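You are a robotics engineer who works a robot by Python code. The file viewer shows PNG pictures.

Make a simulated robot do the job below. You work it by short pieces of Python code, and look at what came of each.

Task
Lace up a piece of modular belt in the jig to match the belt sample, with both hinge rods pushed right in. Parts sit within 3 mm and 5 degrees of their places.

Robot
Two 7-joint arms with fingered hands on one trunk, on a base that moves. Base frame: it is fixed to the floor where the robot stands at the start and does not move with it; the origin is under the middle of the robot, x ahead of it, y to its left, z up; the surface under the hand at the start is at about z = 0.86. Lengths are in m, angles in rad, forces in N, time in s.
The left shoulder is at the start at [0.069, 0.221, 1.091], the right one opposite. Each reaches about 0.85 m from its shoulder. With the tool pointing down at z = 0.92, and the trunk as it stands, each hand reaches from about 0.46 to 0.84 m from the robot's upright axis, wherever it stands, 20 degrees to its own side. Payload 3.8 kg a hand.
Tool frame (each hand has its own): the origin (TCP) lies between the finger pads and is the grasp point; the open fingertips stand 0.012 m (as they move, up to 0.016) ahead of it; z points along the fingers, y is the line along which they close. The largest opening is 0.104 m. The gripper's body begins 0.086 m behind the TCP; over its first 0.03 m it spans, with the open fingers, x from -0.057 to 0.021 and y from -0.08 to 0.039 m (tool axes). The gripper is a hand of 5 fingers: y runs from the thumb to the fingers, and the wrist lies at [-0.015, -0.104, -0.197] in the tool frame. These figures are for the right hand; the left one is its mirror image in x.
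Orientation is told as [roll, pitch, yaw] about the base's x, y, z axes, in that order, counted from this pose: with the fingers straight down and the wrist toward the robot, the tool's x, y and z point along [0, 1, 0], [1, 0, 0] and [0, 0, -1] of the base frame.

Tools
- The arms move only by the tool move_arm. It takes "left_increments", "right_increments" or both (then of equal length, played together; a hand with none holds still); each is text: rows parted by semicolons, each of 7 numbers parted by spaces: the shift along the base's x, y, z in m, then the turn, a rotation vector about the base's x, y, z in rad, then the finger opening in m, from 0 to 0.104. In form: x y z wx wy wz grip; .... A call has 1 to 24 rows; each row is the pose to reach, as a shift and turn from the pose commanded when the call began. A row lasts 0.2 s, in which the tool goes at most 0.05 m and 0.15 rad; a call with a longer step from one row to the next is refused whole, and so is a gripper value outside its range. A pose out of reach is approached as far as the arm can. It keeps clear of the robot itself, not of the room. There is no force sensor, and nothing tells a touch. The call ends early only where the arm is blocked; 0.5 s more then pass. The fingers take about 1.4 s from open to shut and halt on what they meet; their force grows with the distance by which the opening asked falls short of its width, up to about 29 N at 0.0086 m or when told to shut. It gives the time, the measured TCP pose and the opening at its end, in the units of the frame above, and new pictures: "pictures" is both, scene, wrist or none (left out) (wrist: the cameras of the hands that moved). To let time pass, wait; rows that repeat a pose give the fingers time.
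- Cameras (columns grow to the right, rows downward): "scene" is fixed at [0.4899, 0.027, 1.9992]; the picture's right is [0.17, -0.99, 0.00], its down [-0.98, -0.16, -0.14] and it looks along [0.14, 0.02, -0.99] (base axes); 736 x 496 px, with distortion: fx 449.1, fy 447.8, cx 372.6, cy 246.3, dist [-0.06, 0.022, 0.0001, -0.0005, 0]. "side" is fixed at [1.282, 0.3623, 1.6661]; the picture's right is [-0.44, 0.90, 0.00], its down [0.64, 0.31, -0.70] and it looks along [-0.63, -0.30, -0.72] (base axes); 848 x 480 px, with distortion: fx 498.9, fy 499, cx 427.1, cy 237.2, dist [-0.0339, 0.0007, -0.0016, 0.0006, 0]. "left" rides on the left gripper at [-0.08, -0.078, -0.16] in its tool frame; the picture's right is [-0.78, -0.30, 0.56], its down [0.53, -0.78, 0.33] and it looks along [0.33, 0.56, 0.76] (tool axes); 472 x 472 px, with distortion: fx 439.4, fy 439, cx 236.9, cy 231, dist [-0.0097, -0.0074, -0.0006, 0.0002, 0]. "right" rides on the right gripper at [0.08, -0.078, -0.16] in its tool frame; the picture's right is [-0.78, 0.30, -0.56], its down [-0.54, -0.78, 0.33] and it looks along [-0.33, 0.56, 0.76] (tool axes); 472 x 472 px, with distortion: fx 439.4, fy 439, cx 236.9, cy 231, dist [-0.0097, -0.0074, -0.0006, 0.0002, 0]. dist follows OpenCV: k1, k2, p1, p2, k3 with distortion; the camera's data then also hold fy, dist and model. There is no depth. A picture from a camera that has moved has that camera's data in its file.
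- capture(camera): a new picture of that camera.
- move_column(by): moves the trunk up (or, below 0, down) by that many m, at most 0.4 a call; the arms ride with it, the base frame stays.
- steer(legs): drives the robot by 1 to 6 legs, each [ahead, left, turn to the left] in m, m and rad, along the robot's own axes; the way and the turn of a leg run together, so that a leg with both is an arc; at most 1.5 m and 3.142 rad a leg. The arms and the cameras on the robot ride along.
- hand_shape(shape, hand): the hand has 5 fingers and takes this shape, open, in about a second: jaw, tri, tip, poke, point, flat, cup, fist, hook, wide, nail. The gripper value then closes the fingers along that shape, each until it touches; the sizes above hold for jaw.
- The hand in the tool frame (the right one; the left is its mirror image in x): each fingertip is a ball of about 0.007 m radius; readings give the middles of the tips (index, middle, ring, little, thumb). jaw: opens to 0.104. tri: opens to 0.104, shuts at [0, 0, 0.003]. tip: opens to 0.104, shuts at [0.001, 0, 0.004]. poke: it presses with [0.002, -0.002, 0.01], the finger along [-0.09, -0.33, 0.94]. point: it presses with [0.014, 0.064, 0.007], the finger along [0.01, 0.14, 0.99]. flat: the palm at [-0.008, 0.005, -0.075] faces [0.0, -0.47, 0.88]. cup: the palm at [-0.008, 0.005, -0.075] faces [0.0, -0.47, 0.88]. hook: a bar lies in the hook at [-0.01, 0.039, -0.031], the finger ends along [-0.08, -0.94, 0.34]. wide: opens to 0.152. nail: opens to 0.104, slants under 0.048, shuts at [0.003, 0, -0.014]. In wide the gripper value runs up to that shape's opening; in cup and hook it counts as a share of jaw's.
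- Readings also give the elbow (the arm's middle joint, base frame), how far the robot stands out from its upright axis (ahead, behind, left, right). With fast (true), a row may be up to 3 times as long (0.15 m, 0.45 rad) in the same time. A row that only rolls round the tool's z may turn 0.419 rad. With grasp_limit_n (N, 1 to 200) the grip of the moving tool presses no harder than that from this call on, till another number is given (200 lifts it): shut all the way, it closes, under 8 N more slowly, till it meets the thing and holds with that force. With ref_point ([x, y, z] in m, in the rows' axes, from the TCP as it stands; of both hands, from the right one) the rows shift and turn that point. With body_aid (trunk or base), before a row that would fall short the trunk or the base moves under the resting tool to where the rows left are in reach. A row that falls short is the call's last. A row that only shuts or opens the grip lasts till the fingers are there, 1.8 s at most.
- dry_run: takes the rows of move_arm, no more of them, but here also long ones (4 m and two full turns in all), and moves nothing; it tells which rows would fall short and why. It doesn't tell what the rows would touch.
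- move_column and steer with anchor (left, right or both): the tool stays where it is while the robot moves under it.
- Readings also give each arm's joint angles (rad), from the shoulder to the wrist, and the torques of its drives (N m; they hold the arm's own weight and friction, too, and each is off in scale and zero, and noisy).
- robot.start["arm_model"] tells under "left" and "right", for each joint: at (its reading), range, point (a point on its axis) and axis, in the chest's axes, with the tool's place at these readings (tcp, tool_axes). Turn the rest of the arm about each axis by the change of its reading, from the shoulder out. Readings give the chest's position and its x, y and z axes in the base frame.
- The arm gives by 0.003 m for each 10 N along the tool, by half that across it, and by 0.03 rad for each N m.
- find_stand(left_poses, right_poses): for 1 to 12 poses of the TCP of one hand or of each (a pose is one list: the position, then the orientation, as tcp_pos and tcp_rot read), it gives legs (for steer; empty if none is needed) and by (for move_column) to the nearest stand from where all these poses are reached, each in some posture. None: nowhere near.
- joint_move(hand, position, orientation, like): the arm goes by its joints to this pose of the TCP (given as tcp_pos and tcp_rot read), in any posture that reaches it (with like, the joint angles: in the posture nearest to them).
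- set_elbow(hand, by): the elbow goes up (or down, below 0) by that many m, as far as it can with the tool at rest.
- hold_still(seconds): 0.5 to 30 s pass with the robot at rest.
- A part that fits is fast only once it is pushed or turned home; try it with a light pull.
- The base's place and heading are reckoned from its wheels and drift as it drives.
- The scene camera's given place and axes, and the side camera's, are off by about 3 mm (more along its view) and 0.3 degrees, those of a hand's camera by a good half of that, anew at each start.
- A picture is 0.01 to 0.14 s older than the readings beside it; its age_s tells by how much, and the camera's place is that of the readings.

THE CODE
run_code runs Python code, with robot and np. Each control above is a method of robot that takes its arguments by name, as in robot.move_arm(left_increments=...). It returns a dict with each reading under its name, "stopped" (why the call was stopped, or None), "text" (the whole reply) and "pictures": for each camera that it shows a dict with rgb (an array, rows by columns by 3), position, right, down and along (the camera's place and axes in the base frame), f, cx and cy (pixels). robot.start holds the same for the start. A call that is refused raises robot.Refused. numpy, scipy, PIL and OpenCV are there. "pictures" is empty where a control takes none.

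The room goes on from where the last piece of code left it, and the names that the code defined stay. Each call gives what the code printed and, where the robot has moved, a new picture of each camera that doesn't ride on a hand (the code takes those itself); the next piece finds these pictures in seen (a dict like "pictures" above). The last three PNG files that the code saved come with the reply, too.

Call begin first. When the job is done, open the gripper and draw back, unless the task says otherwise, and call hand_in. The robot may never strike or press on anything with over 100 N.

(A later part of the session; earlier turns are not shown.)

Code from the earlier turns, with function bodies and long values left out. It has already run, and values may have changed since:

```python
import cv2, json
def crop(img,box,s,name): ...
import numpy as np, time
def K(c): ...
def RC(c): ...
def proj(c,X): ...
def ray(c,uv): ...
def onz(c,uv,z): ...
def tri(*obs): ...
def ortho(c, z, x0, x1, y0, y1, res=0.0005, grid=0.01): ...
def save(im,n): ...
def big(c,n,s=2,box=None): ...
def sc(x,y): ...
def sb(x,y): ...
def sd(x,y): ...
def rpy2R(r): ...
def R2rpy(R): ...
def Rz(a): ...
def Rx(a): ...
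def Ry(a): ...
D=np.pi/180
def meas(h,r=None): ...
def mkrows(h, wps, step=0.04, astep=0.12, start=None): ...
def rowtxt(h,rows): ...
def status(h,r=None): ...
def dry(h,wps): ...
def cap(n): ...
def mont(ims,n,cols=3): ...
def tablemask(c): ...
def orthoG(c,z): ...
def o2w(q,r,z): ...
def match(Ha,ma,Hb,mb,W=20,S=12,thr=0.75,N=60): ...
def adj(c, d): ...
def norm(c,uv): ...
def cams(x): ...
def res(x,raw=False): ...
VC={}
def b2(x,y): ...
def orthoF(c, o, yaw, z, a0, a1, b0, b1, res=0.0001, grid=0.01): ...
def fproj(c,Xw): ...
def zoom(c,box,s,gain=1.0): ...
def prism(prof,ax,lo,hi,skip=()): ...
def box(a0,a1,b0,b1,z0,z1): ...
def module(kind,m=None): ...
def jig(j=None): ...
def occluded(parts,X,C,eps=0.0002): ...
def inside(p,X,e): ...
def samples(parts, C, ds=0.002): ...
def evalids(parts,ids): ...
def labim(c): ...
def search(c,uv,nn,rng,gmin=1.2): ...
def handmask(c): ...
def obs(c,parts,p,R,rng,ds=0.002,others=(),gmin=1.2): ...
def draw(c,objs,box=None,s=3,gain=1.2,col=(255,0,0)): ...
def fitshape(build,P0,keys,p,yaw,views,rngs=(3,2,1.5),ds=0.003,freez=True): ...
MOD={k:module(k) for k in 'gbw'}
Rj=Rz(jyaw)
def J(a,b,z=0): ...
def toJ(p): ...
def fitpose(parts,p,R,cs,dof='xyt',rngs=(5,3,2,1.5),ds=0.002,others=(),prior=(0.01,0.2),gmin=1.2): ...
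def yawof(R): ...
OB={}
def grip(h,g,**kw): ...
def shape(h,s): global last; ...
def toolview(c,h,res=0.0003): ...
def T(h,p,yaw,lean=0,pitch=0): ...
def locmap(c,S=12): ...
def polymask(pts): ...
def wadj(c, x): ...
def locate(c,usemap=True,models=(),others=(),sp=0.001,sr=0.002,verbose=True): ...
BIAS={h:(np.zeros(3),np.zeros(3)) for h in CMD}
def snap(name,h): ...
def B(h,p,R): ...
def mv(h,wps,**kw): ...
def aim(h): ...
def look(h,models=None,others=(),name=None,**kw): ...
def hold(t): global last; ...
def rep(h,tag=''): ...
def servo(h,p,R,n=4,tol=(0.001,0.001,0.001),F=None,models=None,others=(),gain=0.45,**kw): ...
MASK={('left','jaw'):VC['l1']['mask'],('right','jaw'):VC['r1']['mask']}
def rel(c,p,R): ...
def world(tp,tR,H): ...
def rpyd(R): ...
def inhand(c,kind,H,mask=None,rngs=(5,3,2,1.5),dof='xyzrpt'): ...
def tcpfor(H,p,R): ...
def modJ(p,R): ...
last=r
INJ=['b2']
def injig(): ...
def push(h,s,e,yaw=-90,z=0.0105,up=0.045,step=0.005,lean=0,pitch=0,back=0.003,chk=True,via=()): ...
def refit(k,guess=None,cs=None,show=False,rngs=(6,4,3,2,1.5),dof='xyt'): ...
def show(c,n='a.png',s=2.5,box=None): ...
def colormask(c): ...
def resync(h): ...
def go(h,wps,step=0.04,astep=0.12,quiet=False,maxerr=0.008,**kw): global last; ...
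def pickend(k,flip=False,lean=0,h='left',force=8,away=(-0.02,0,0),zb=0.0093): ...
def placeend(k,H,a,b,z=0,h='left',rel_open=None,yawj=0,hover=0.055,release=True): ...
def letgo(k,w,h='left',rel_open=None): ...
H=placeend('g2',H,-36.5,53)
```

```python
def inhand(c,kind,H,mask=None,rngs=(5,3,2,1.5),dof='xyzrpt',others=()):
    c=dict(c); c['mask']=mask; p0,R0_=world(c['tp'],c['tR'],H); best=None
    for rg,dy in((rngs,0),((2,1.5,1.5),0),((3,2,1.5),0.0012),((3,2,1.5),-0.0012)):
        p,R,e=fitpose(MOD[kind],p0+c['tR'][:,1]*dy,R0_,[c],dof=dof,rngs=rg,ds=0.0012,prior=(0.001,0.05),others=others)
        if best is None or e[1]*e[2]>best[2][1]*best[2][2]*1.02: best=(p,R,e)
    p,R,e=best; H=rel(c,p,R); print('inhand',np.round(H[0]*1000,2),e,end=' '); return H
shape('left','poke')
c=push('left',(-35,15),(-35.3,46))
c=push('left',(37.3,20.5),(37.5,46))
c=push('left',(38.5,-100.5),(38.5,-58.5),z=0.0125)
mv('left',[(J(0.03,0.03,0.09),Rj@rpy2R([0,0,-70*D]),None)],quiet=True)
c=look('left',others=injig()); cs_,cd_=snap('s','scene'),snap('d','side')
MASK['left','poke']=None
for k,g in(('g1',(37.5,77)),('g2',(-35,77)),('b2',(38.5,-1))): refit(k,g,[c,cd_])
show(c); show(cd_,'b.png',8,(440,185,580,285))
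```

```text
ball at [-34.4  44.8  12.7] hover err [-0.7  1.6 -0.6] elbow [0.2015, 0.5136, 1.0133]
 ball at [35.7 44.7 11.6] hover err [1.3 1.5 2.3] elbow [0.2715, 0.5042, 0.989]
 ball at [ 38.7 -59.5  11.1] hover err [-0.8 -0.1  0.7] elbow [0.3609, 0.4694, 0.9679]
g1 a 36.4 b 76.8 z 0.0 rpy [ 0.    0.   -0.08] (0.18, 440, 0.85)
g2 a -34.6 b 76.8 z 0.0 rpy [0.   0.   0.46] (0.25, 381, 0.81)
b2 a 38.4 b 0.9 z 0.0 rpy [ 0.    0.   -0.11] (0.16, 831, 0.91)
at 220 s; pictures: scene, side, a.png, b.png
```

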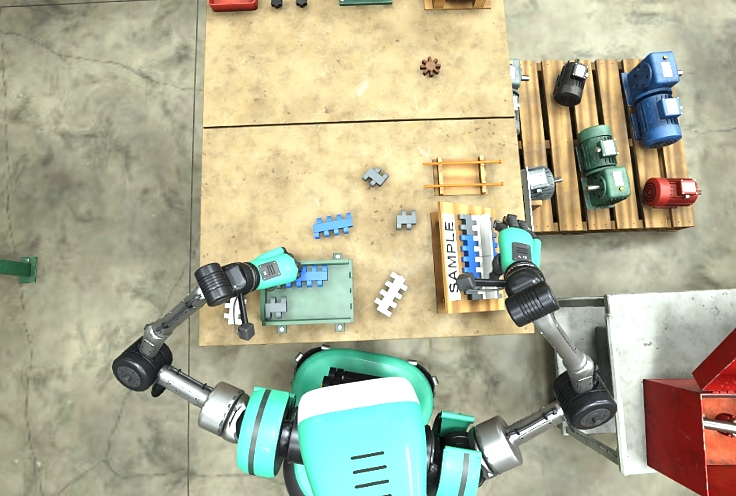

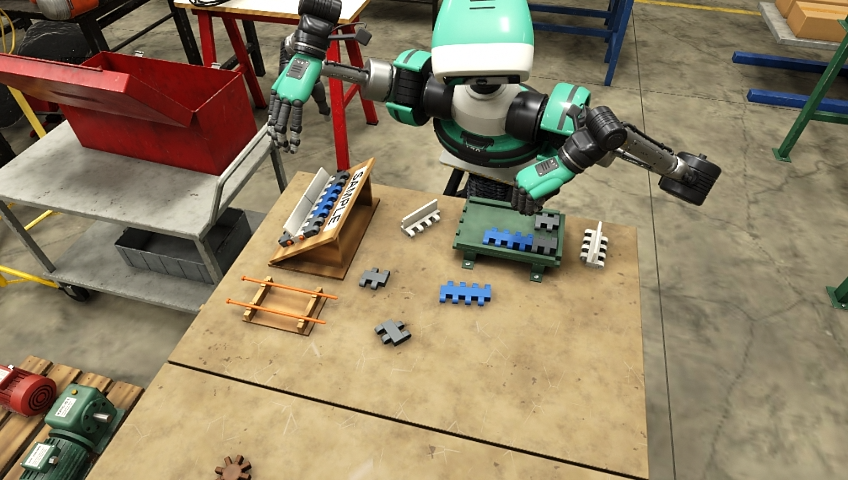

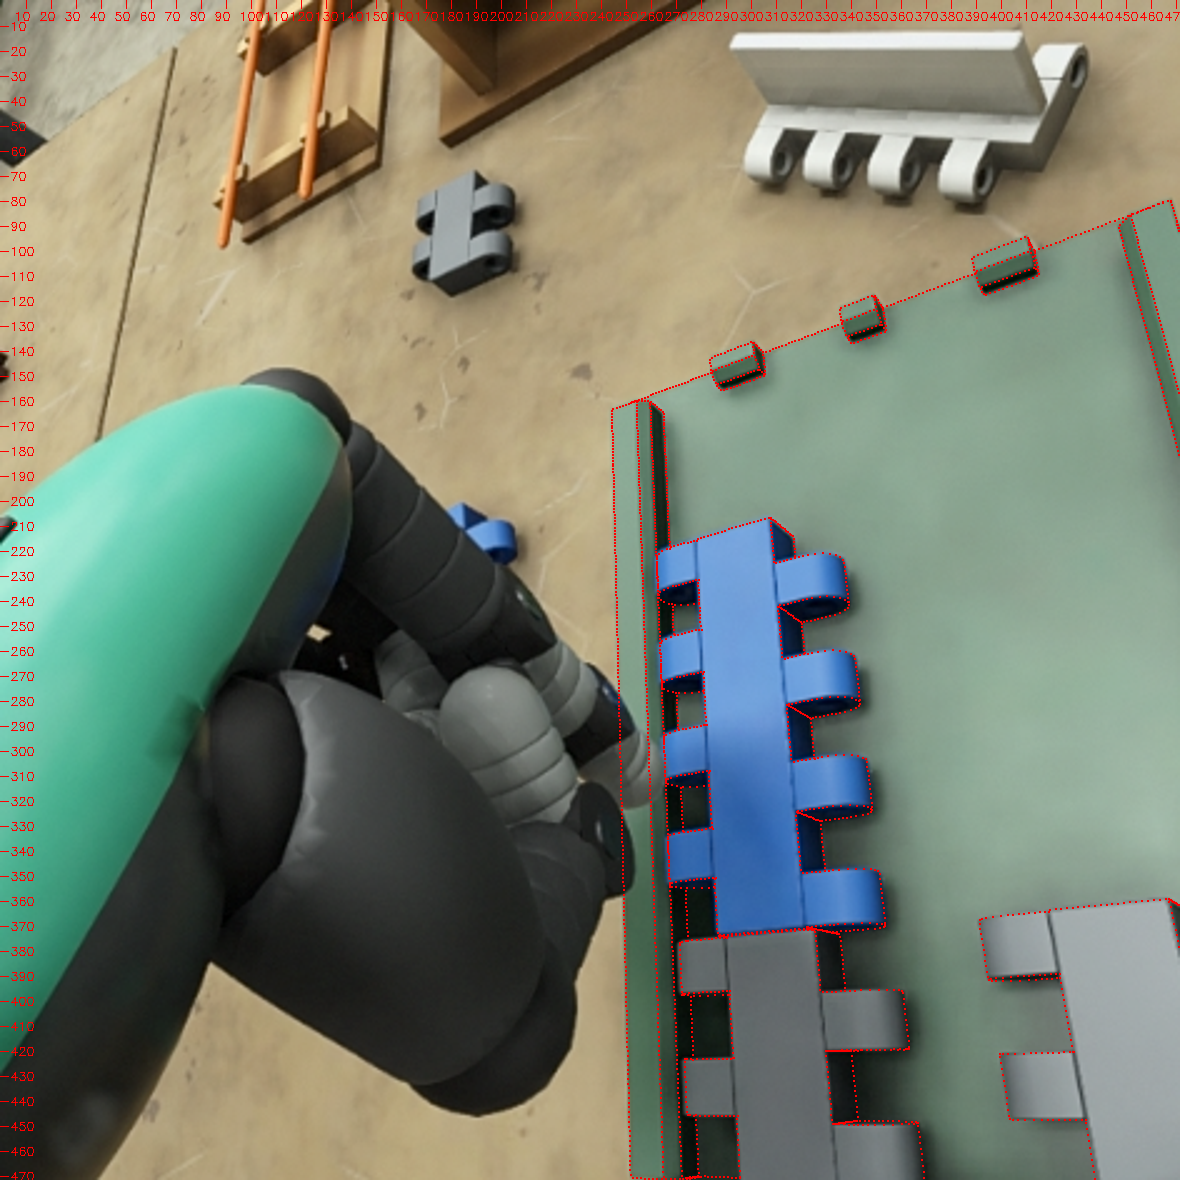

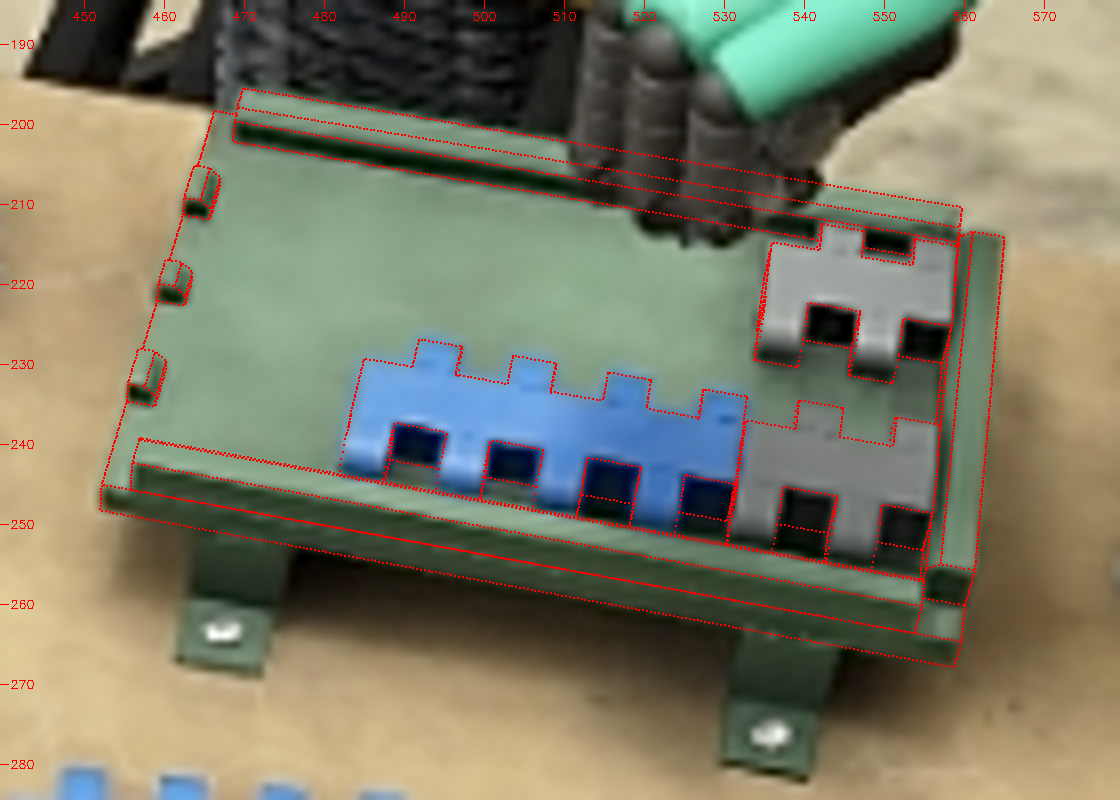

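```python
c=push('left',(0,70.3),(7.0,70.3),step=0.003)
c=push('left',(2.0,83),(-7.0,83),step=0.003)
mv('left',[(J(0.03,0.03,0.09),Rj@rpy2R([0,0,-70*D]),None)],quiet=True)
c=look('left',others=injig()); cd_=snap('d','side')
for k,g in(('g1',(38.5,77)),('g2',(-38.5,77)),('b2',(38.5,1))): refit(k,g,[c,cd_])
shape('left','tip')
mv('left',[([0.68,0.08,0.98],rpy2R([5*D,0,-78*D]),None)],quiet=True)
H=pickend('g4',lean=5,away=(-0.01,0.02,0))
```

```text
ball at [ 7.6 70.8 11.1] hover err [-0.6 -0.4  0. ] elbow [0.2197, 0.5144, 1.0067]
 ball at [-6.5 81.9 11.2] hover err [0.4 3.2 1.2] elbow [0.1965, 0.5143, 1.015]
g1 a 38.6 b 76.8 z 0.0 rpy [0.   0.   0.01] (0.16, 418, 0.89)
g2 a -37.8 b 76.4 z 0.0 rpy [0.   0.   1.09] (0.25, 390, 0.8)
b2 a 38.4 b 0.9 z 0.0 rpy [ 0.    0.   -0.11] (0.15, 830, 0.91)
 servo left err mm [-0.21 -2.37 -0.6 ] ° [0.13 0.13 0.07] corr [-0.6  0.4 -0.4]
 servo left err mm [-0.08 -2.68 -0.04] ° [0.08 0.13 0.05] corr [ 0.1  0.4 -0. ]
NOTE ['stopped in row 4 (left hand): the arm was blocked; the commanded pose is now the measured one']
STOPPED/SHORT stopped in row 4 (left hand): the arm was blocked; the commanded pose is now the measured one
left p [ 0.7365 -0.0237  0.8811] rpy° [  6.3  -0.5 -80.6] err mm [2.3 0.5 7. ] ° [ 0.29 -1.22 -0.2 ] open 0.0682 q [1.827, 0.363, -1.164, 1.276, 1.625, -1.286, -0.574] t 238.7
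Traceback (most recent call last):
  File "code40", line 13, in pickend
    c=servo(h,pg,Rg,step=0.006,n=3,tol=(0.0015,0.0025,0.001),F=Rz(yw+np.pi/2),others=injig())
  File "code30", line 6, in servo
    mv(h,[(p,R,None)],quiet=True,**kw); c=look(h,models,others)
    ~~^^^^^^^^^^^^^^^^^^^^^^^^^^^^^^^^
  File "code28", line 12, in mv
    return go(h,[B(h,w[0],w[1])+tuple(w[2:]) for w in wps],**kw)
  File "code39", line 12, in go
    print('STOPPED/SHORT',r['stopped']); status(h); resync(h); raise RuntimeError('stopped')
                                                               ^^^^^^^^^^^^^^^^^^^^^^^^^^^^^
RuntimeError: stopped
at 239 s; pictures: scene, side
```

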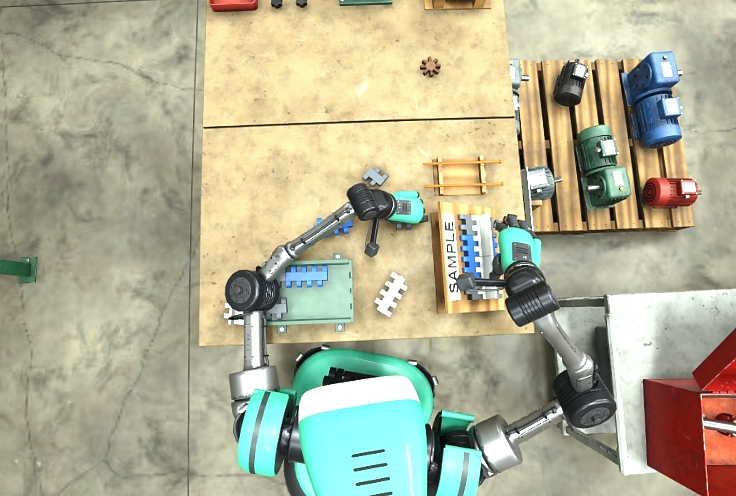

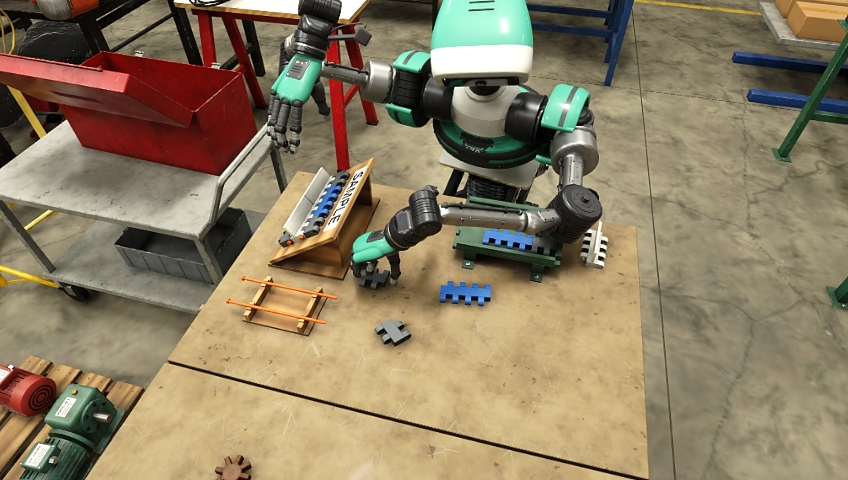

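```python
print(last['text'])
cd_=snap('d','side'); c=look('left',others=injig())
save(np.hstack([zoom(cd_,(440,160,620,290),6,1.6),cv2.resize(c['rgb'],(780,780))]),'a.png')
pa,Ra=aim('left'); mv('left',[(pa+[0,0,0.03],None,None,0.008),(pa+[-0.01,0.01,0.08],None,None,0.02)])
print(last['left_elbow'])
cd_=snap('d','side'); save(zoom(cd_,(440,160,620,290),6,1.6),'b.png')
```

```text
time: 238.7
left_tcp_pos: [0.7365, -0.0237, 0.8811]
left_tcp_rot: [0.11, -0.009, -1.406]
left_opening: 0.0682
left_shape: tip
left_fingertips: [[-0.0008, 0.04, 0.0039], [0.009, -0.0039, -0.0471], [0.0253, -0.0081, -0.0556], [0.0357, -0.0081, -0.0618], [0.0004, -0.0411, 0.0028]]
left_joint angles: [1.827, 0.363, -1.164, 1.276, 1.625, -1.286, -0.574]
left_joint torques: [16.47, -0.63, 6.8, 1.33, 0.16, 0.81, 0.17]
left_elbow: [0.4834, 0.2987, 0.9764]
right_tcp_pos: [0.6463, -0.2009, 1.1201]
right_tcp_rot: [0.003, -0.003, -0.005]
right_opening: 0.1036
right_shape: jaw
right_fingertips: [[0.0062, 0.058, 0.0028], [-0.0111, 0.0589, 0.0045], [-0.0273, 0.0594, 0.0004], [-0.0428, 0.0572, -0.019], [-0.0001, -0.0596, 0.0008]]
right_joint angles: [2.409, 0.822, -1.201, 1.63, -1.669, 1.831, -2.363]
right_joint torques: [11.5, -1.01, 4.92, -1.98, -0.81, -0.61, -0.11]
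right_elbow: [0.3895, -0.4137, 1.1021]
left joints allow a turn about the tool's z of: [0.873, -2.967]
trunk travel left (down, up): [-0.091, 0.365]
robot x, y, heading: [0.0995, 0.0001, 0.0]
stands out: [0.694, 0.358, 0.377, 0.492]
chest position: [0.1672, -0.0007, 1.0038]
chest axes: [[0.9405, -0.0011, -0.3399], [0.0013, 1.0, 0.0003], [0.3399, -0.0007, 0.9405]]
stopped in row 4 (left hand): the arm was blocked; the commanded pose is now the measured one
left p [ 0.726  -0.0135  0.96  ] rpy° [  6.2  -0.6 -80.6] err mm [-0.5  0.2 -1.1] ° [-0.13  0.09 -0.  ] open 0.0682 q [1.946, 0.342, -1.086, 1.23, 1.667, -1.426, -0.539] t 240.6
[0.4879, 0.2943, 1.0125]
at 241 s; pictures: scene, side, a.png, b.png
```

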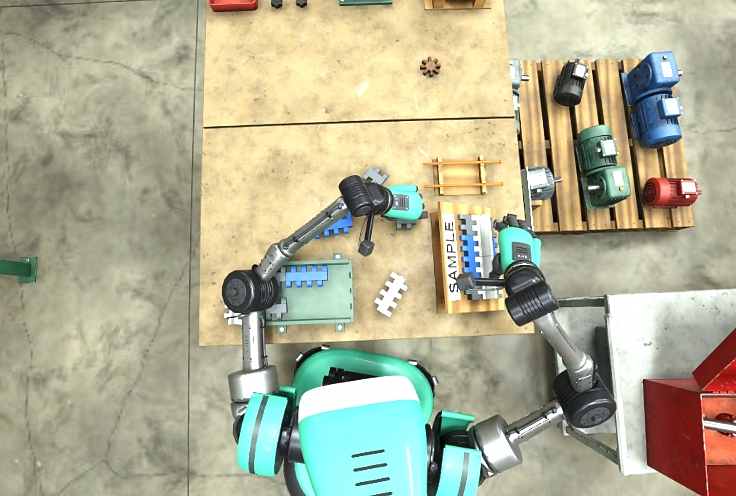

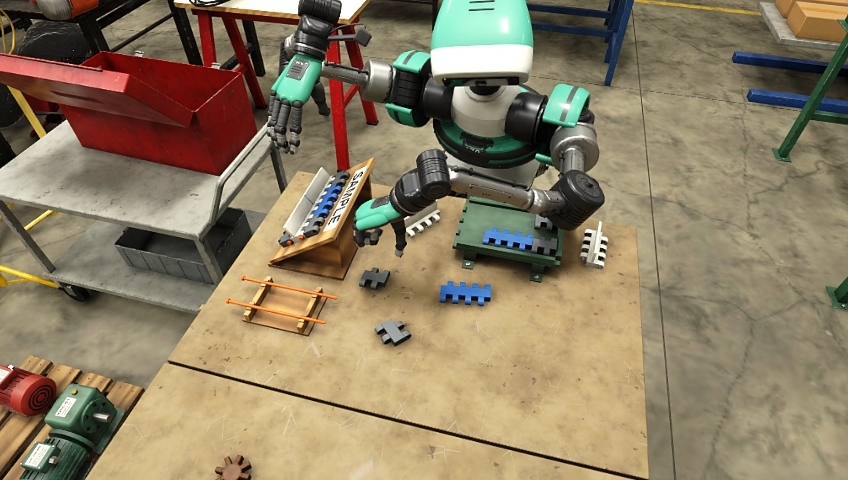

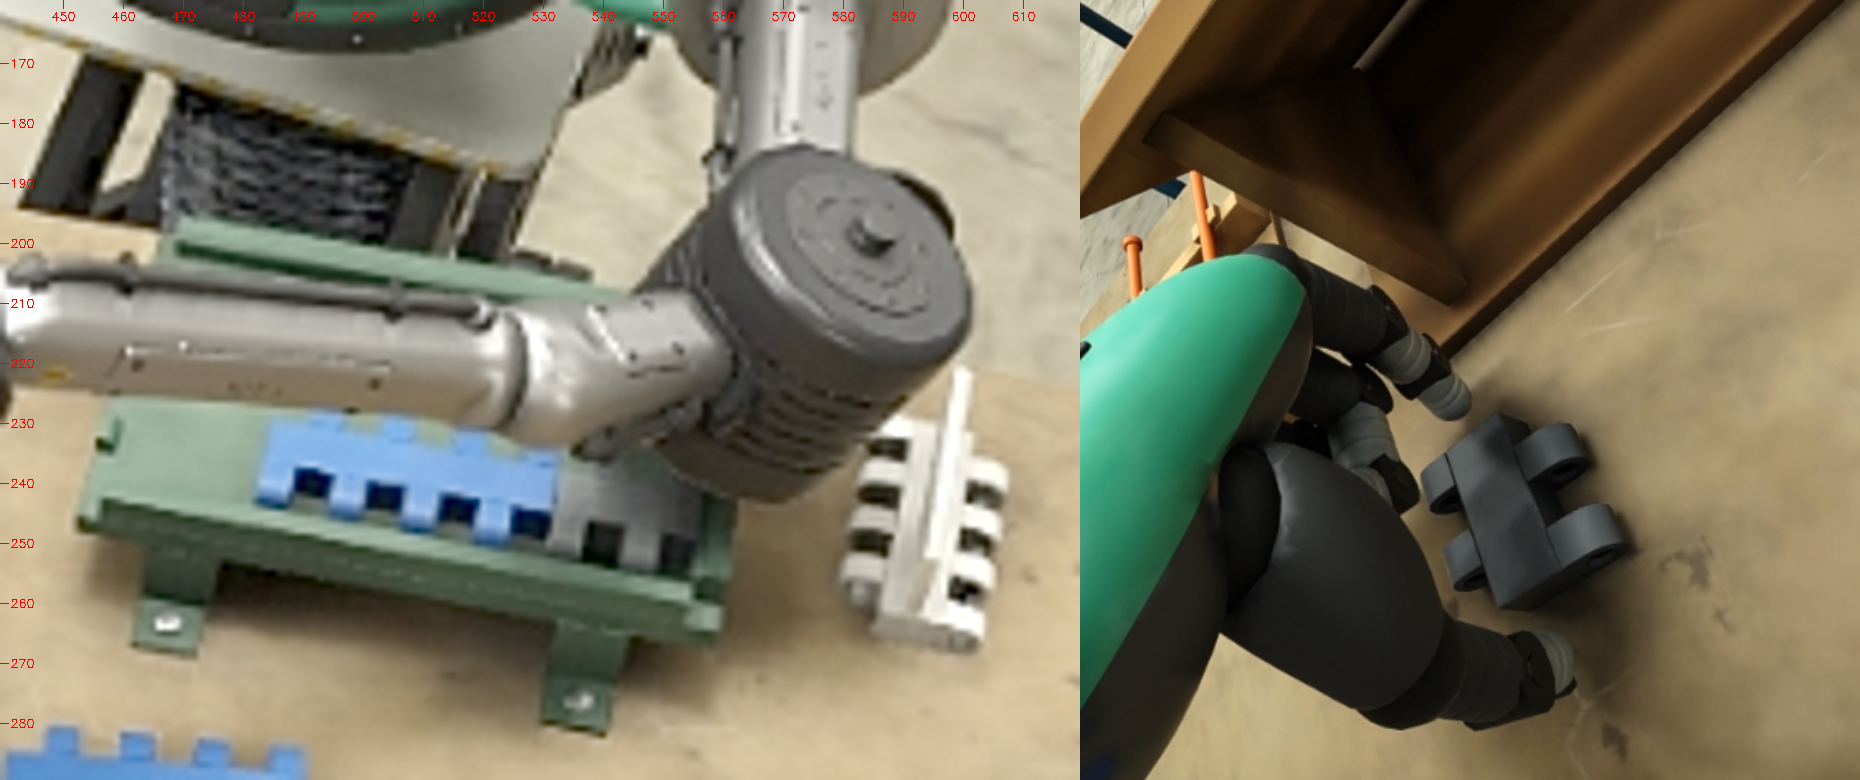

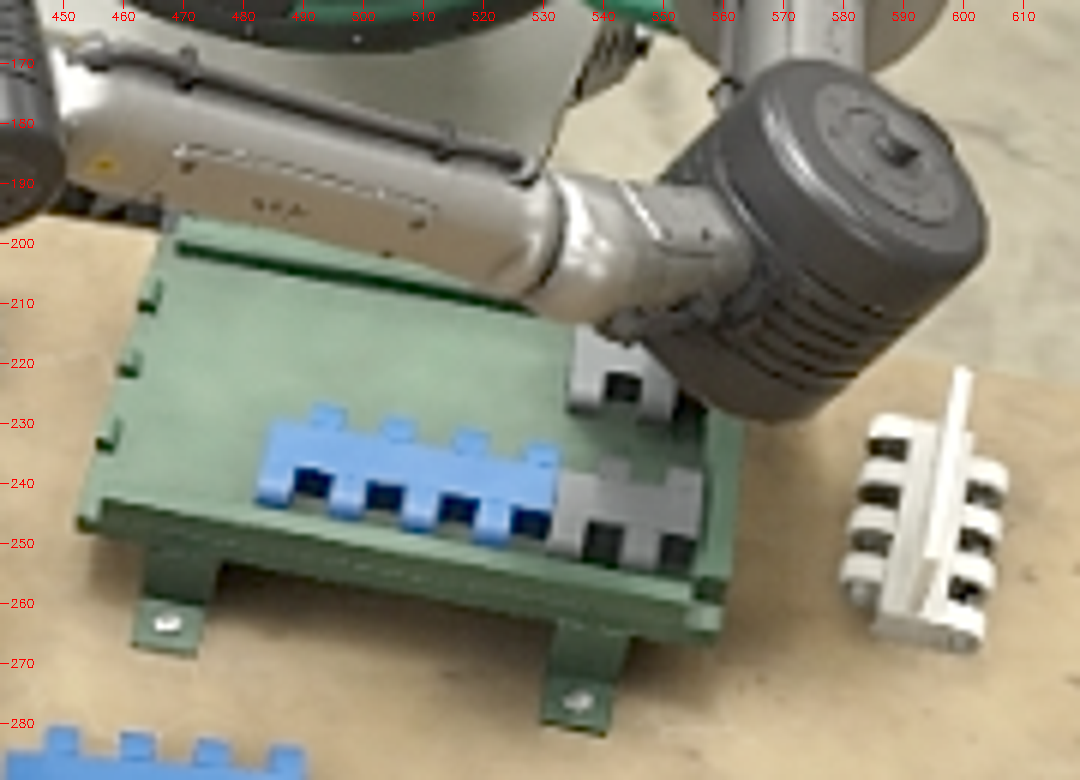

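```python
r=robot.move_column(by=0.08,anchor='both'); last=r; print(r['stopped'],r['left_elbow'],r['right_elbow'],r['chest position']); status('left'); status('right')
print('g4',T('left',OB['g4'][0]+[0,0,0.014],-80,5))
for L in(0,-10,-15): print('g3',L,T('left',OB['g3'][0]+[0,0,0.014],60,L))
for L in(30,40,50): print('g3',L,T('left',OB['g3'][0]+[0,0,0.014],-120,L))
```

```text
None [0.4528, 0.2871, 1.0743] [0.3528, -0.4364, 1.1621] [0.1296, 0.0004, 1.0952]
left p [ 0.7263 -0.0134  0.9583] rpy° [  6.1  -0.6 -80.6] err mm [-0.2  0.3 -2.8] ° [-0.09  0.22 -0.  ] open 0.0682 q [1.698, 0.33, -1.199, 1.141, 1.663, -1.262, -0.681] t 242.5
right p [ 0.6469 -0.201   1.1173] rpy° [ 0.   0.1 -0.2] err mm [-2.6 -1.  -2.7] ° [ 0.    0.06 -0.23] open 0.1036 q [2.129, 0.923, -1.323, 1.778, -1.747, 1.616, -2.309] t 242.5
g4 every row is in reach
g3 0 left  (row 1: the arm is stretched; short by 0.01 m and 0.14 rad; the last pose is in reach with the trunk moved by -0.05 m)
g3 -10 every row is in reach
g3 -15 every row is in reach
g3 30 left  (row 1: the arm is stretched; short by 0.032 m and 0.157 rad; the last pose is in reach with the trunk moved by -0.05 m)
g3 40 every row is in reach
g3 50 every row is in reach
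at 242 s; pictures: scene, side
```

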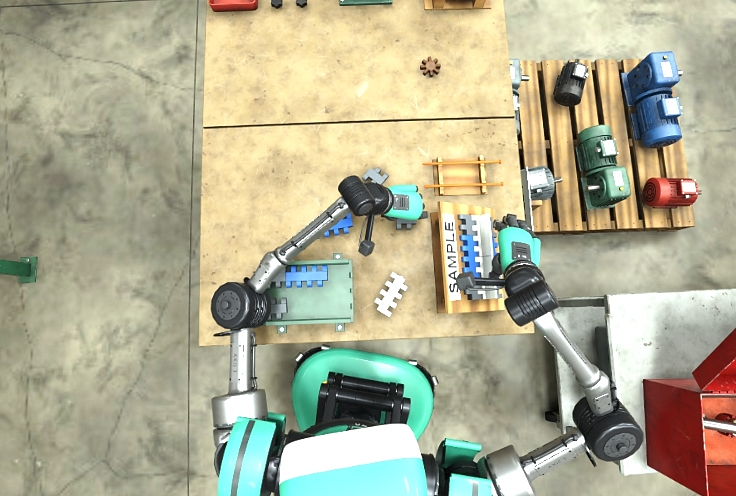

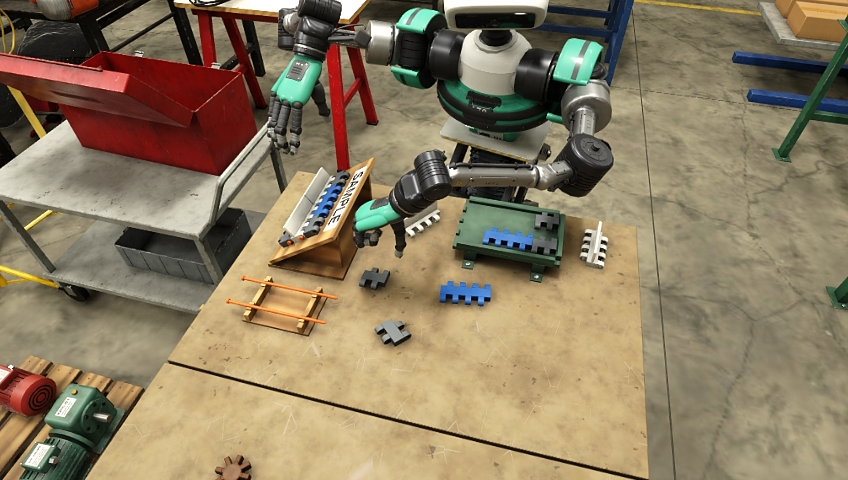

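```python
def mv(h,wps,**kw):
    e=last[h+'_elbow']; pa=aim(h)[0]; zs=[w[0][2] for w in wps if w[0] is not None]
    if zs and e[0]>0.30 and -0.45<e[1]<0.46 and min(zs)<pa[2]-0.002:
        assert e[2]-0.5*(pa[2]-min(zs))>1.0,'elbow low %s'%e
    return go(h,[B(h,w[0],w[1])+tuple(w[2:]) for w in wps],**kw)
H=pickend('g4',lean=5,away=(-0.01,0.02,0))
```

```text
servo left err mm [ 1.05  2.43 -0.88] ° [ 0.19 -0.04  0.06] corr [0.4 2.1 0.2]
 servo left err mm [-0.95  0.   -1.13] ° [ 0.14 -0.1  -0.02] corr [-0.   0.4  0.6]
 servo left err mm [ 0.62 -0.83  2.02] ° [ 0.13 -0.11 -0.04] corr [0.3 0.9 0.3]
 servo left err mm [-1.76 -0.53  1.  ] ° [-0.14 -0.16  0.01] corr [-0.9  0.   0.2]
 servo left err mm [ 0.54 -0.7   2.67] ° [ 0.2   0.26 -0.12] corr [0.8 0.6 1.4]
left p [ 0.7334 -0.0237  0.8726] rpy° [  4.6  -0.5 -80. ] err mm [-0.8  1.2  2.2] ° [0.23 0.26 0.15] open 0.0447 q [1.557, 0.281, -1.216, 1.07, 1.602, -1.159, -0.749] t 249.6
elbow [0.4546, 0.2743, 1.0306]
moved mm [ 0.5 -0.4  0. ] 1.6 (0.3, 69, 0.74)
inhand [ 1.43  0.85 14.19] (0.26, 114, 0.8)
at 251 s; pictures: scene, side, a.png
```

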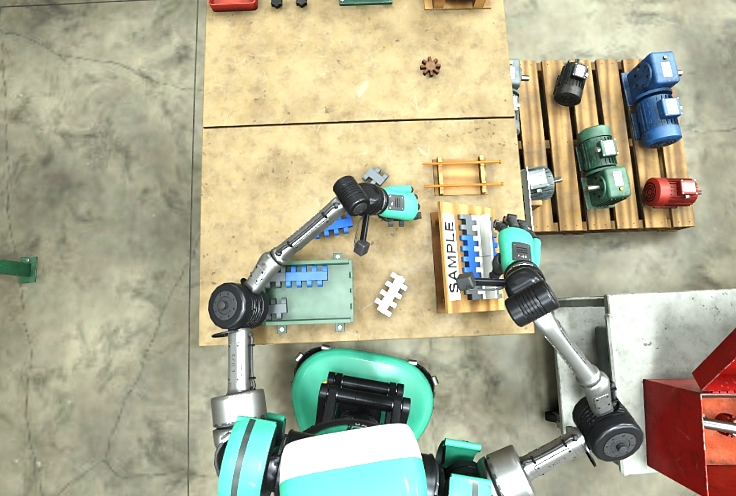

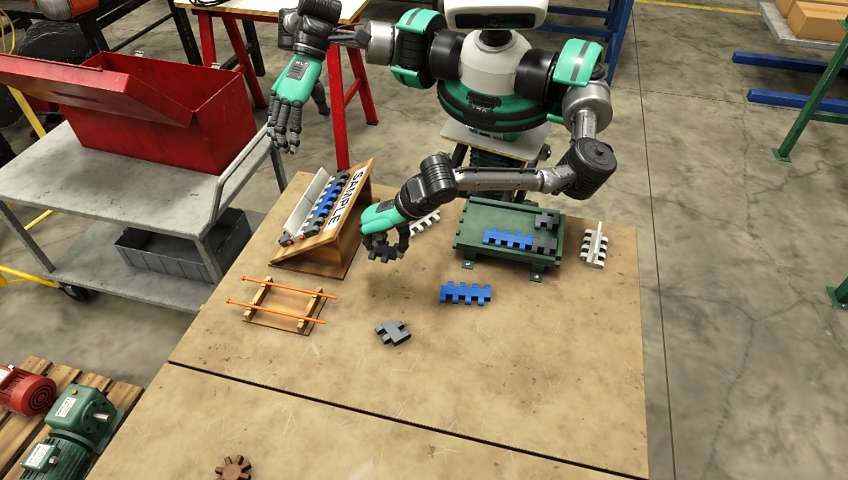

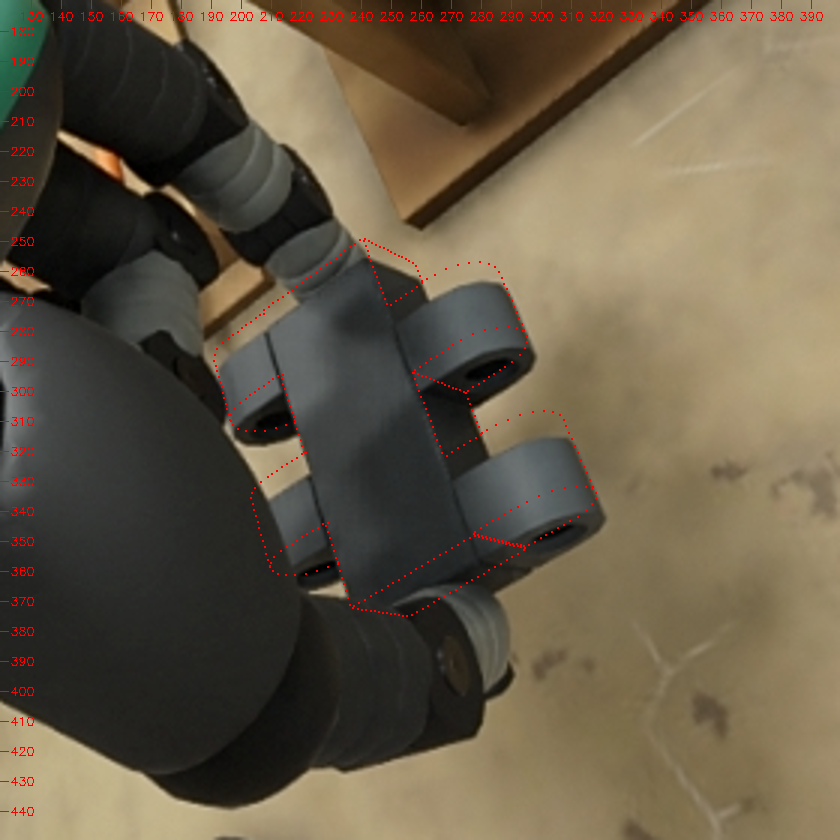

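```python
def inhand(c,kind,H,mask=None,rngs=(5,3,2,1.5),dof='xyzrpt',others=(),wide=False):
    c=dict(c); c['mask']=mask; p0,R0_=world(c['tp'],c['tR'],H); best=None
    st=[(rngs,(0,0,0)),((2,1.5,1.5),(0,0,0))]+[((3,2,1.5),d) for d in([(0,1.3,0),(0,-1.3,0),(0,-2.6,0),(0,-1.3,2),(0,2.6,0)]+([(0,-3,2),(0,0,3),(1.5,-2,0),(-1.5,-2,0),(0,0,-2)] if wide else []))]
    for rg,d in st:
        p,R,e=fitpose(MOD[kind],p0+c['tR']@np.array(d)*1e-3,R0_,[c],dof=dof,rngs=rg,ds=0.0012,prior=(0.001,0.05),others=others)
        if best is None or e[1]*e[2]>best[2][1]*best[2][2]*1.02: best=(p,R,e)
    p,R,e=best; H=rel(c,p,R); print('inhand',np.round(H[0]*1000,2),e,end=' '); return H
c=VC['left']; H=inhand(c,'g',H,MASK['left','tip'],wide=True); w=world(c['tp'],c['tR'],H); print(rpyd(w[1]))
for t in last['left_fingertips'][::4]: print('ball in module',np.round(H[1].T@(np.array(t)-H[0])*1000,1))
save(draw(c,[(MOD['g'],)+w],(120,170,400,450),s=3),'a.png')
```

```text
inhand [ 1.61 -2.27 14.26] (0.19, 212, 0.88) [ 0.07 -1.84 10.07]
ball in module [ -2.4 -28.7  11. ]
ball in module [-0.7 30.9 11. ]
at 251 s; pictures: a.png
```

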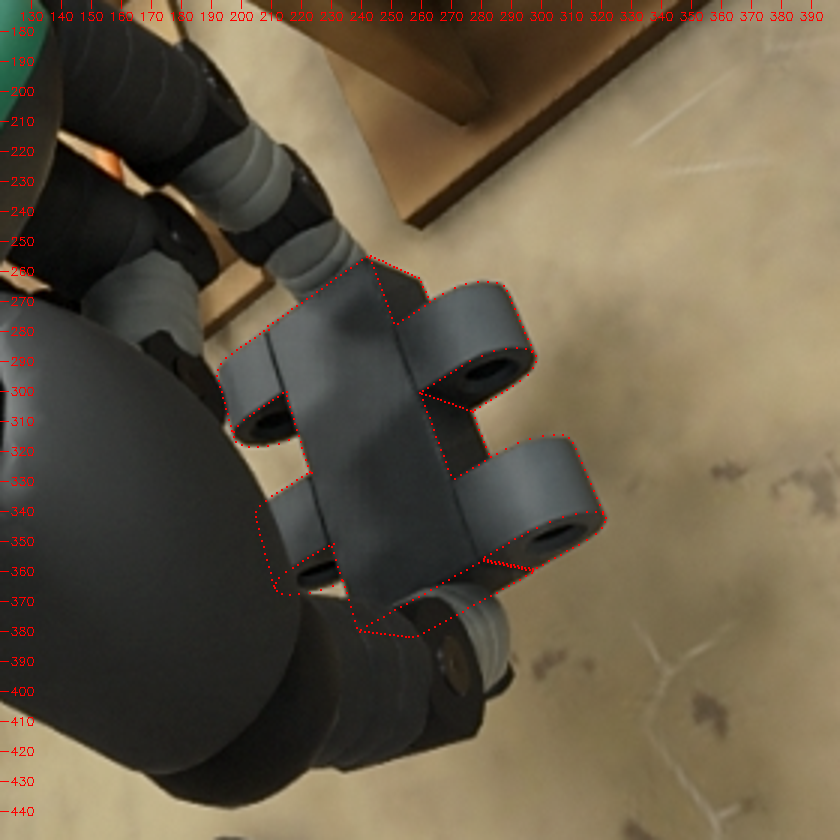

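```python
def placeend(k,H,a,b,z=0,h='left',rel_open=None,tilt=0,hover=0.055,release=True):
    kind=k[0]; M=MASK[h,'tip' if kind=='g' else 'jaw']
    tgt=J(a*1e-3,b*1e-3,z*1e-3); Rt=Rj@Rx(-tilt*D)
    tp,tR=tcpfor(H,tgt,Rt)
    pa,Ra=aim(h); zc=tp[2]+hover
    d=tp-pa; d[2]=0; mid=pa+d*min(0.3,0.05/np.linalg.norm(d)) if np.linalg.norm(pa[:2])>0.8 else pa.copy(); mid[2]=max(pa[2],zc)
    path=[(mid,None,None),(tp+[0,0,hover],tR,None)]
    t=dry(h,path+[(tp,tR,None)]); assert t.startswith('every'),t
    mv(h,path,quiet=True)
    def chk(H,dz):
        c=look(h,others=injig()+[(MOD[kind],)+world(*aim(h),H)]); H=inhand(c,kind,H,M); w=world(c['tp'],c['tR'],H); print('  ',modJ(*w),'elbow',last[h+'_elbow'])
        assert np.abs(w[0]-tgt-[0,0,dz]).max()<0.007,'off target'
        return c,H,w
    c,H,w=chk(H,hover)
    tp,tR=tcpfor(H,tgt,Rt)
    for i in range(3):
        mv(h,[(tp+[0,0,0.018],tR,None,0.015)],quiet=True); c,H,w=chk(H,0.018); tp,tR=tcpfor(H,tgt,Rt)
        e=w[0]-tgt-[0,0,0.018]
        if np.abs(e).max()<0.0013: break
        BIAS[h]=(BIAS[h][0]-0.45*(c['tp']-aim(h)[0]),BIAS[h][1])
    mv(h,[(tp+[0,0,-0.0004],tR,None,0.004)],quiet=True); c,H,w=chk(H,0)
    big(c,'b.png'); globals()['W']=w
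    if toJ(w[0])[2]>z*1e-3+0.002 or np.abs(w[0]-tgt).max()>0.003: print('NOT DOWN'); return H
    if release: letgo(k,w,h,rel_open)
    return H
H=placeend('g4',H,37.3,-94.5,z=5.0,tilt=9,release=False)
```

```text
inhand [ 1.61 -3.14 14.84] (0.23, 195, 0.81)    a 35.4 b -93.3 z 60.4 rpy [-8.69 -0.36 -1.91] elbow [0.324, 0.4637, 1.0465]
inhand [-1.24 -4.48 13.29] (0.24, 178, 0.79)    a 36.1 b -93.6 z 21.1 rpy [-9.51  0.81  0.94] elbow [0.313, 0.4697, 1.0367]
inhand [-0.22 -2.84 12.91] (0.23, 185, 0.78)    a 37.2 b -95.2 z 22.2 rpy [-9.57  0.48 -0.11] elbow [0.3169, 0.4685, 1.0338]
inhand [ 0.4  -2.41 13.18] (0.26, 164, 0.75)    a 36.2 b -94.1 z 6.2 rpy [-8.96 -0.25  0.06] elbow [0.3127, 0.4724, 1.0341]
at 256 s; pictures: scene, side, b.png
```

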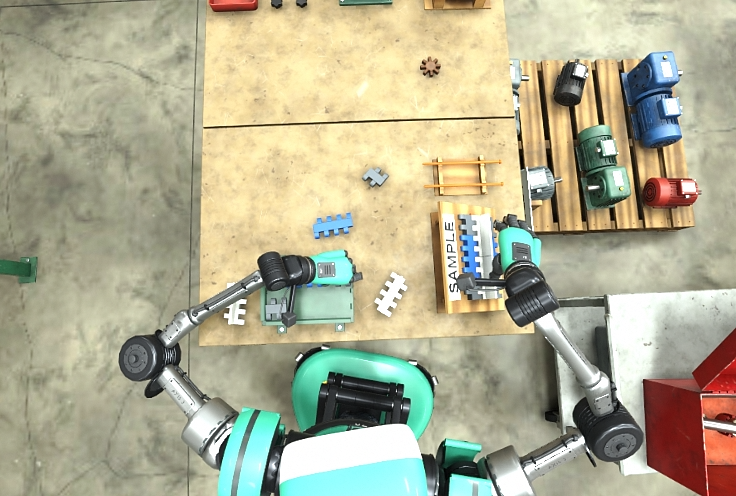

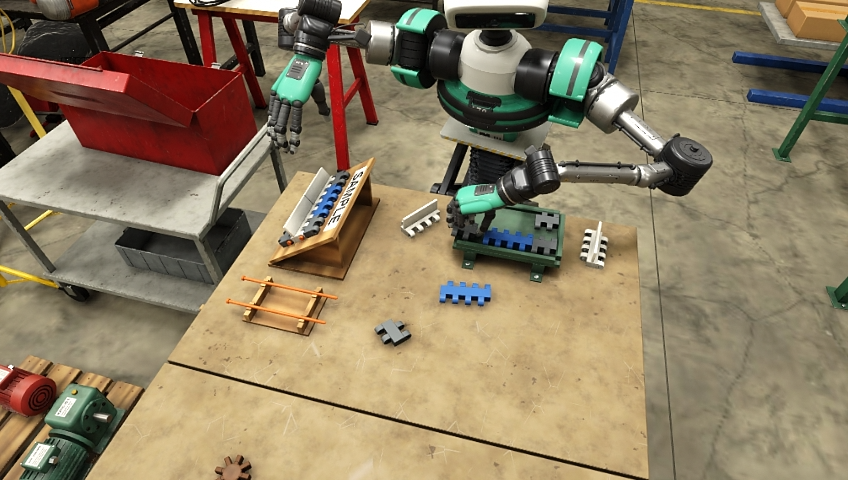

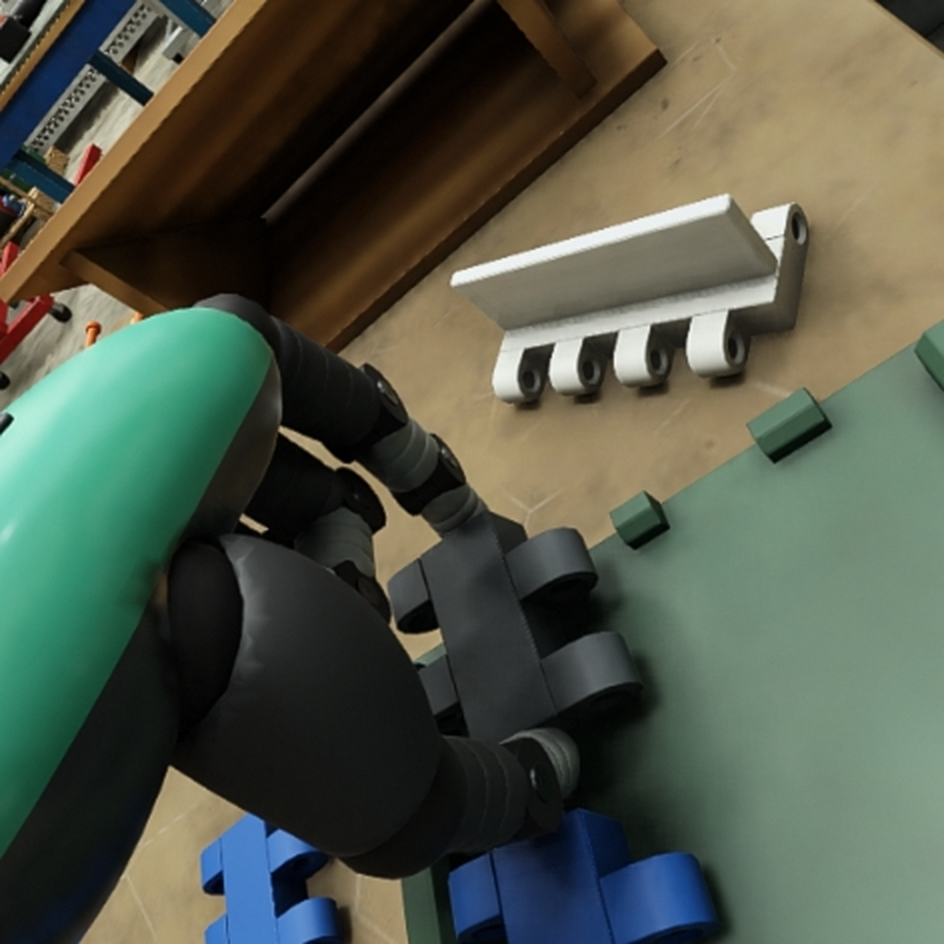

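```python
def letgo2(k,w,h='left'):
    go(h,[(None,None,0.056)],quiet=True)
    pa,Ra=aim(h); mv(h,[(pa+[0,0,0.018],None,None,0.006),(pa+[0,0,0.06],None,None)],quiet=True)
    OB[k]=w; INJ.append(k)
    c=look(h,others=injig()); c['mask']=MASK[h,'tip']; cd_=snap('d','side')
    refit(k,cs=[c,cd_],dof='xyzrpt',rngs=(5,3,2,1.5)); show(c)
letgo2('g4',W)
```

```text
g4 a 37.0 b -97.1 z 5.2 rpy [-11.4   -0.56   0.61] (0.19, 489, 0.85)
at 259 s; pictures: scene, side, a.png
```

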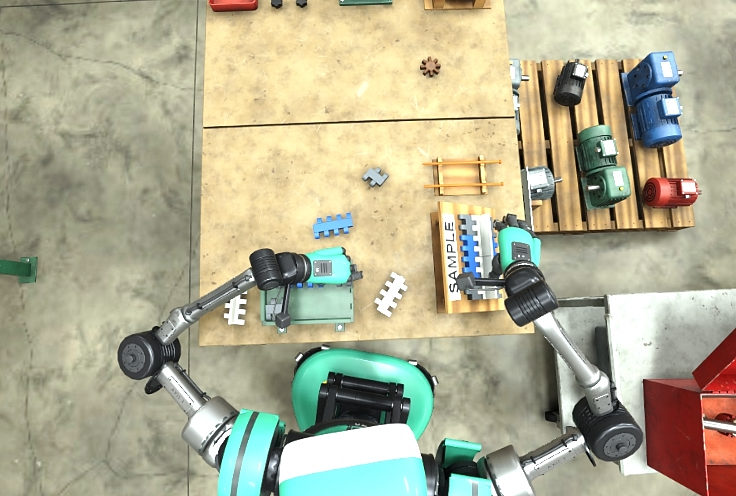

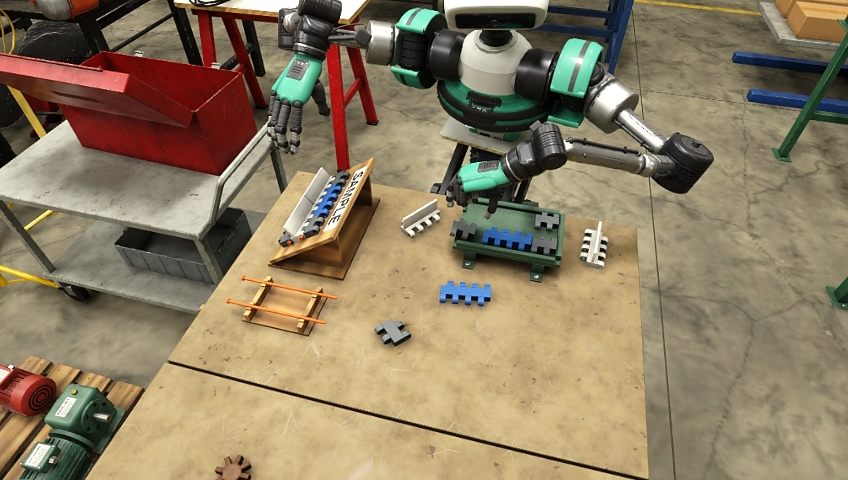

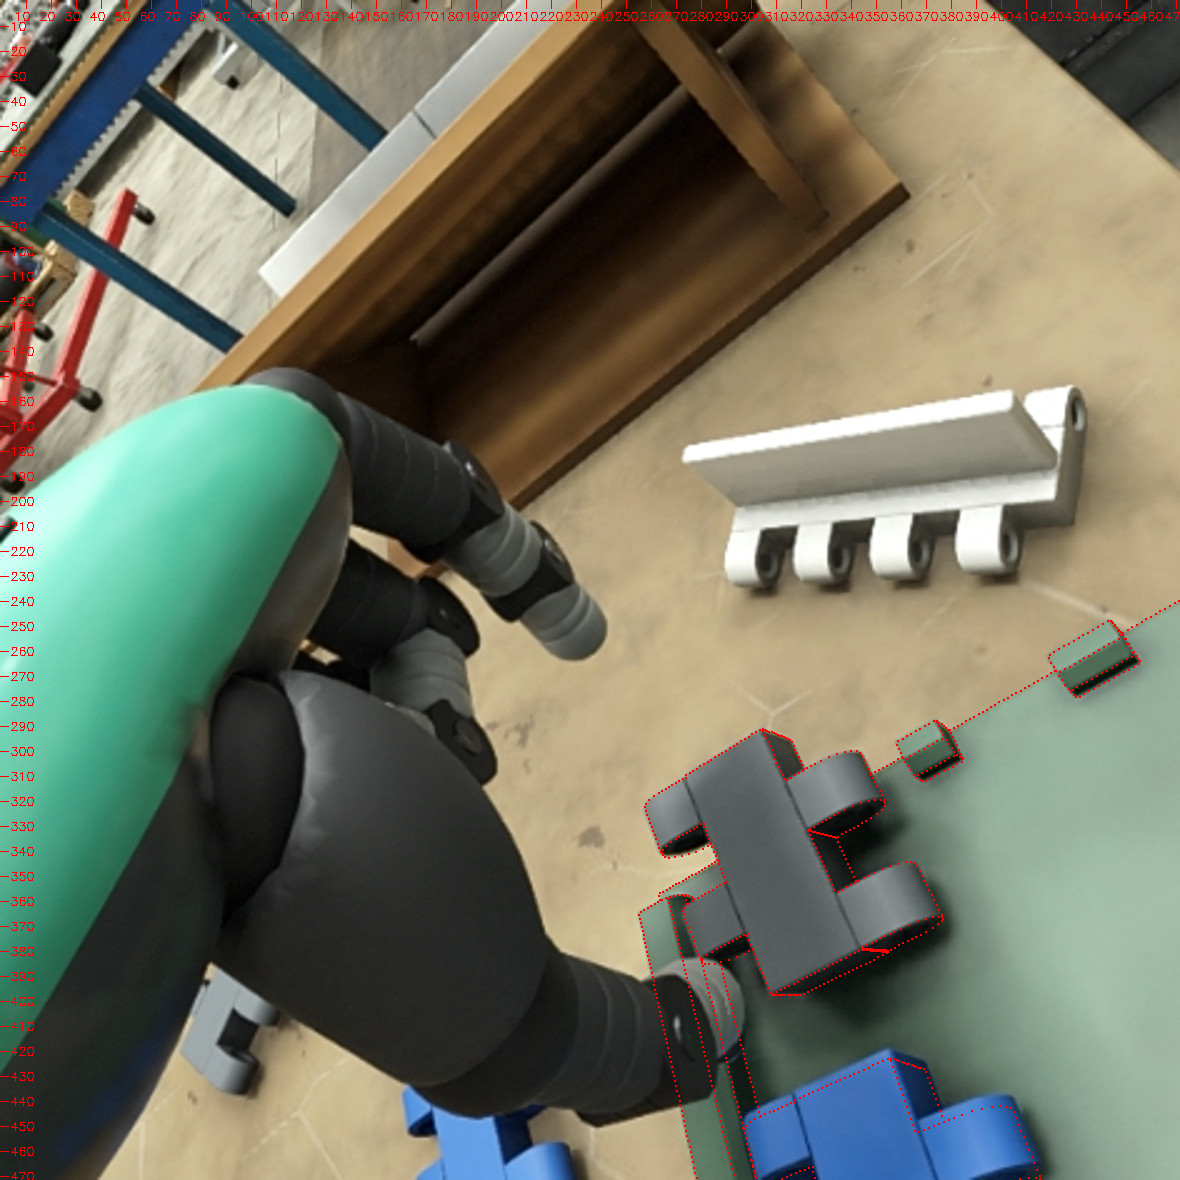

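```python
c=VC['left']; cd_=snap('d','side')
refit('b2',cs=[c,cd_]); refit('g1',cs=[cd_],rngs=(2,1.5))
shape('left','poke')
c=push('left',(37,-134),(37.3,-108.8),z=0.0165,step=0.004)
mv('left',[(J(0.06,-0.03,0.09),Rj@rpy2R([0,0,-70*D]),None)],quiet=True)
c=look('left',others=injig()); cd_=snap('d','side')
refit('b2',(38.4,0),[c,cd_]); refit('g4',(37,-76),[c,cd_],dof='xyzrpt'); show(c)
```

```text
b2 a 37.3 b -0.7 z 0.0 rpy [0.   0.   0.33] (0.14, 480, 0.92)
g1 a 37.9 b 76.8 z 0.0 rpy [ 0.    0.   -1.08] (0.15, 252, 0.94)
 ball at [  36.5 -106.3   14.9] hover err [-0.2 -4.1 -1.1] elbow [0.3558, 0.4426, 1.0391]
b2 a 37.5 b 0.9 z 0.0 rpy [0.   0.   0.26] (0.15, 793, 0.89)
g4 a 38.1 b -74.8 z -0.1 rpy [ 0.75 -0.73  0.59] (0.21, 463, 0.81)
at 267 s; pictures: scene, side, a.png
```

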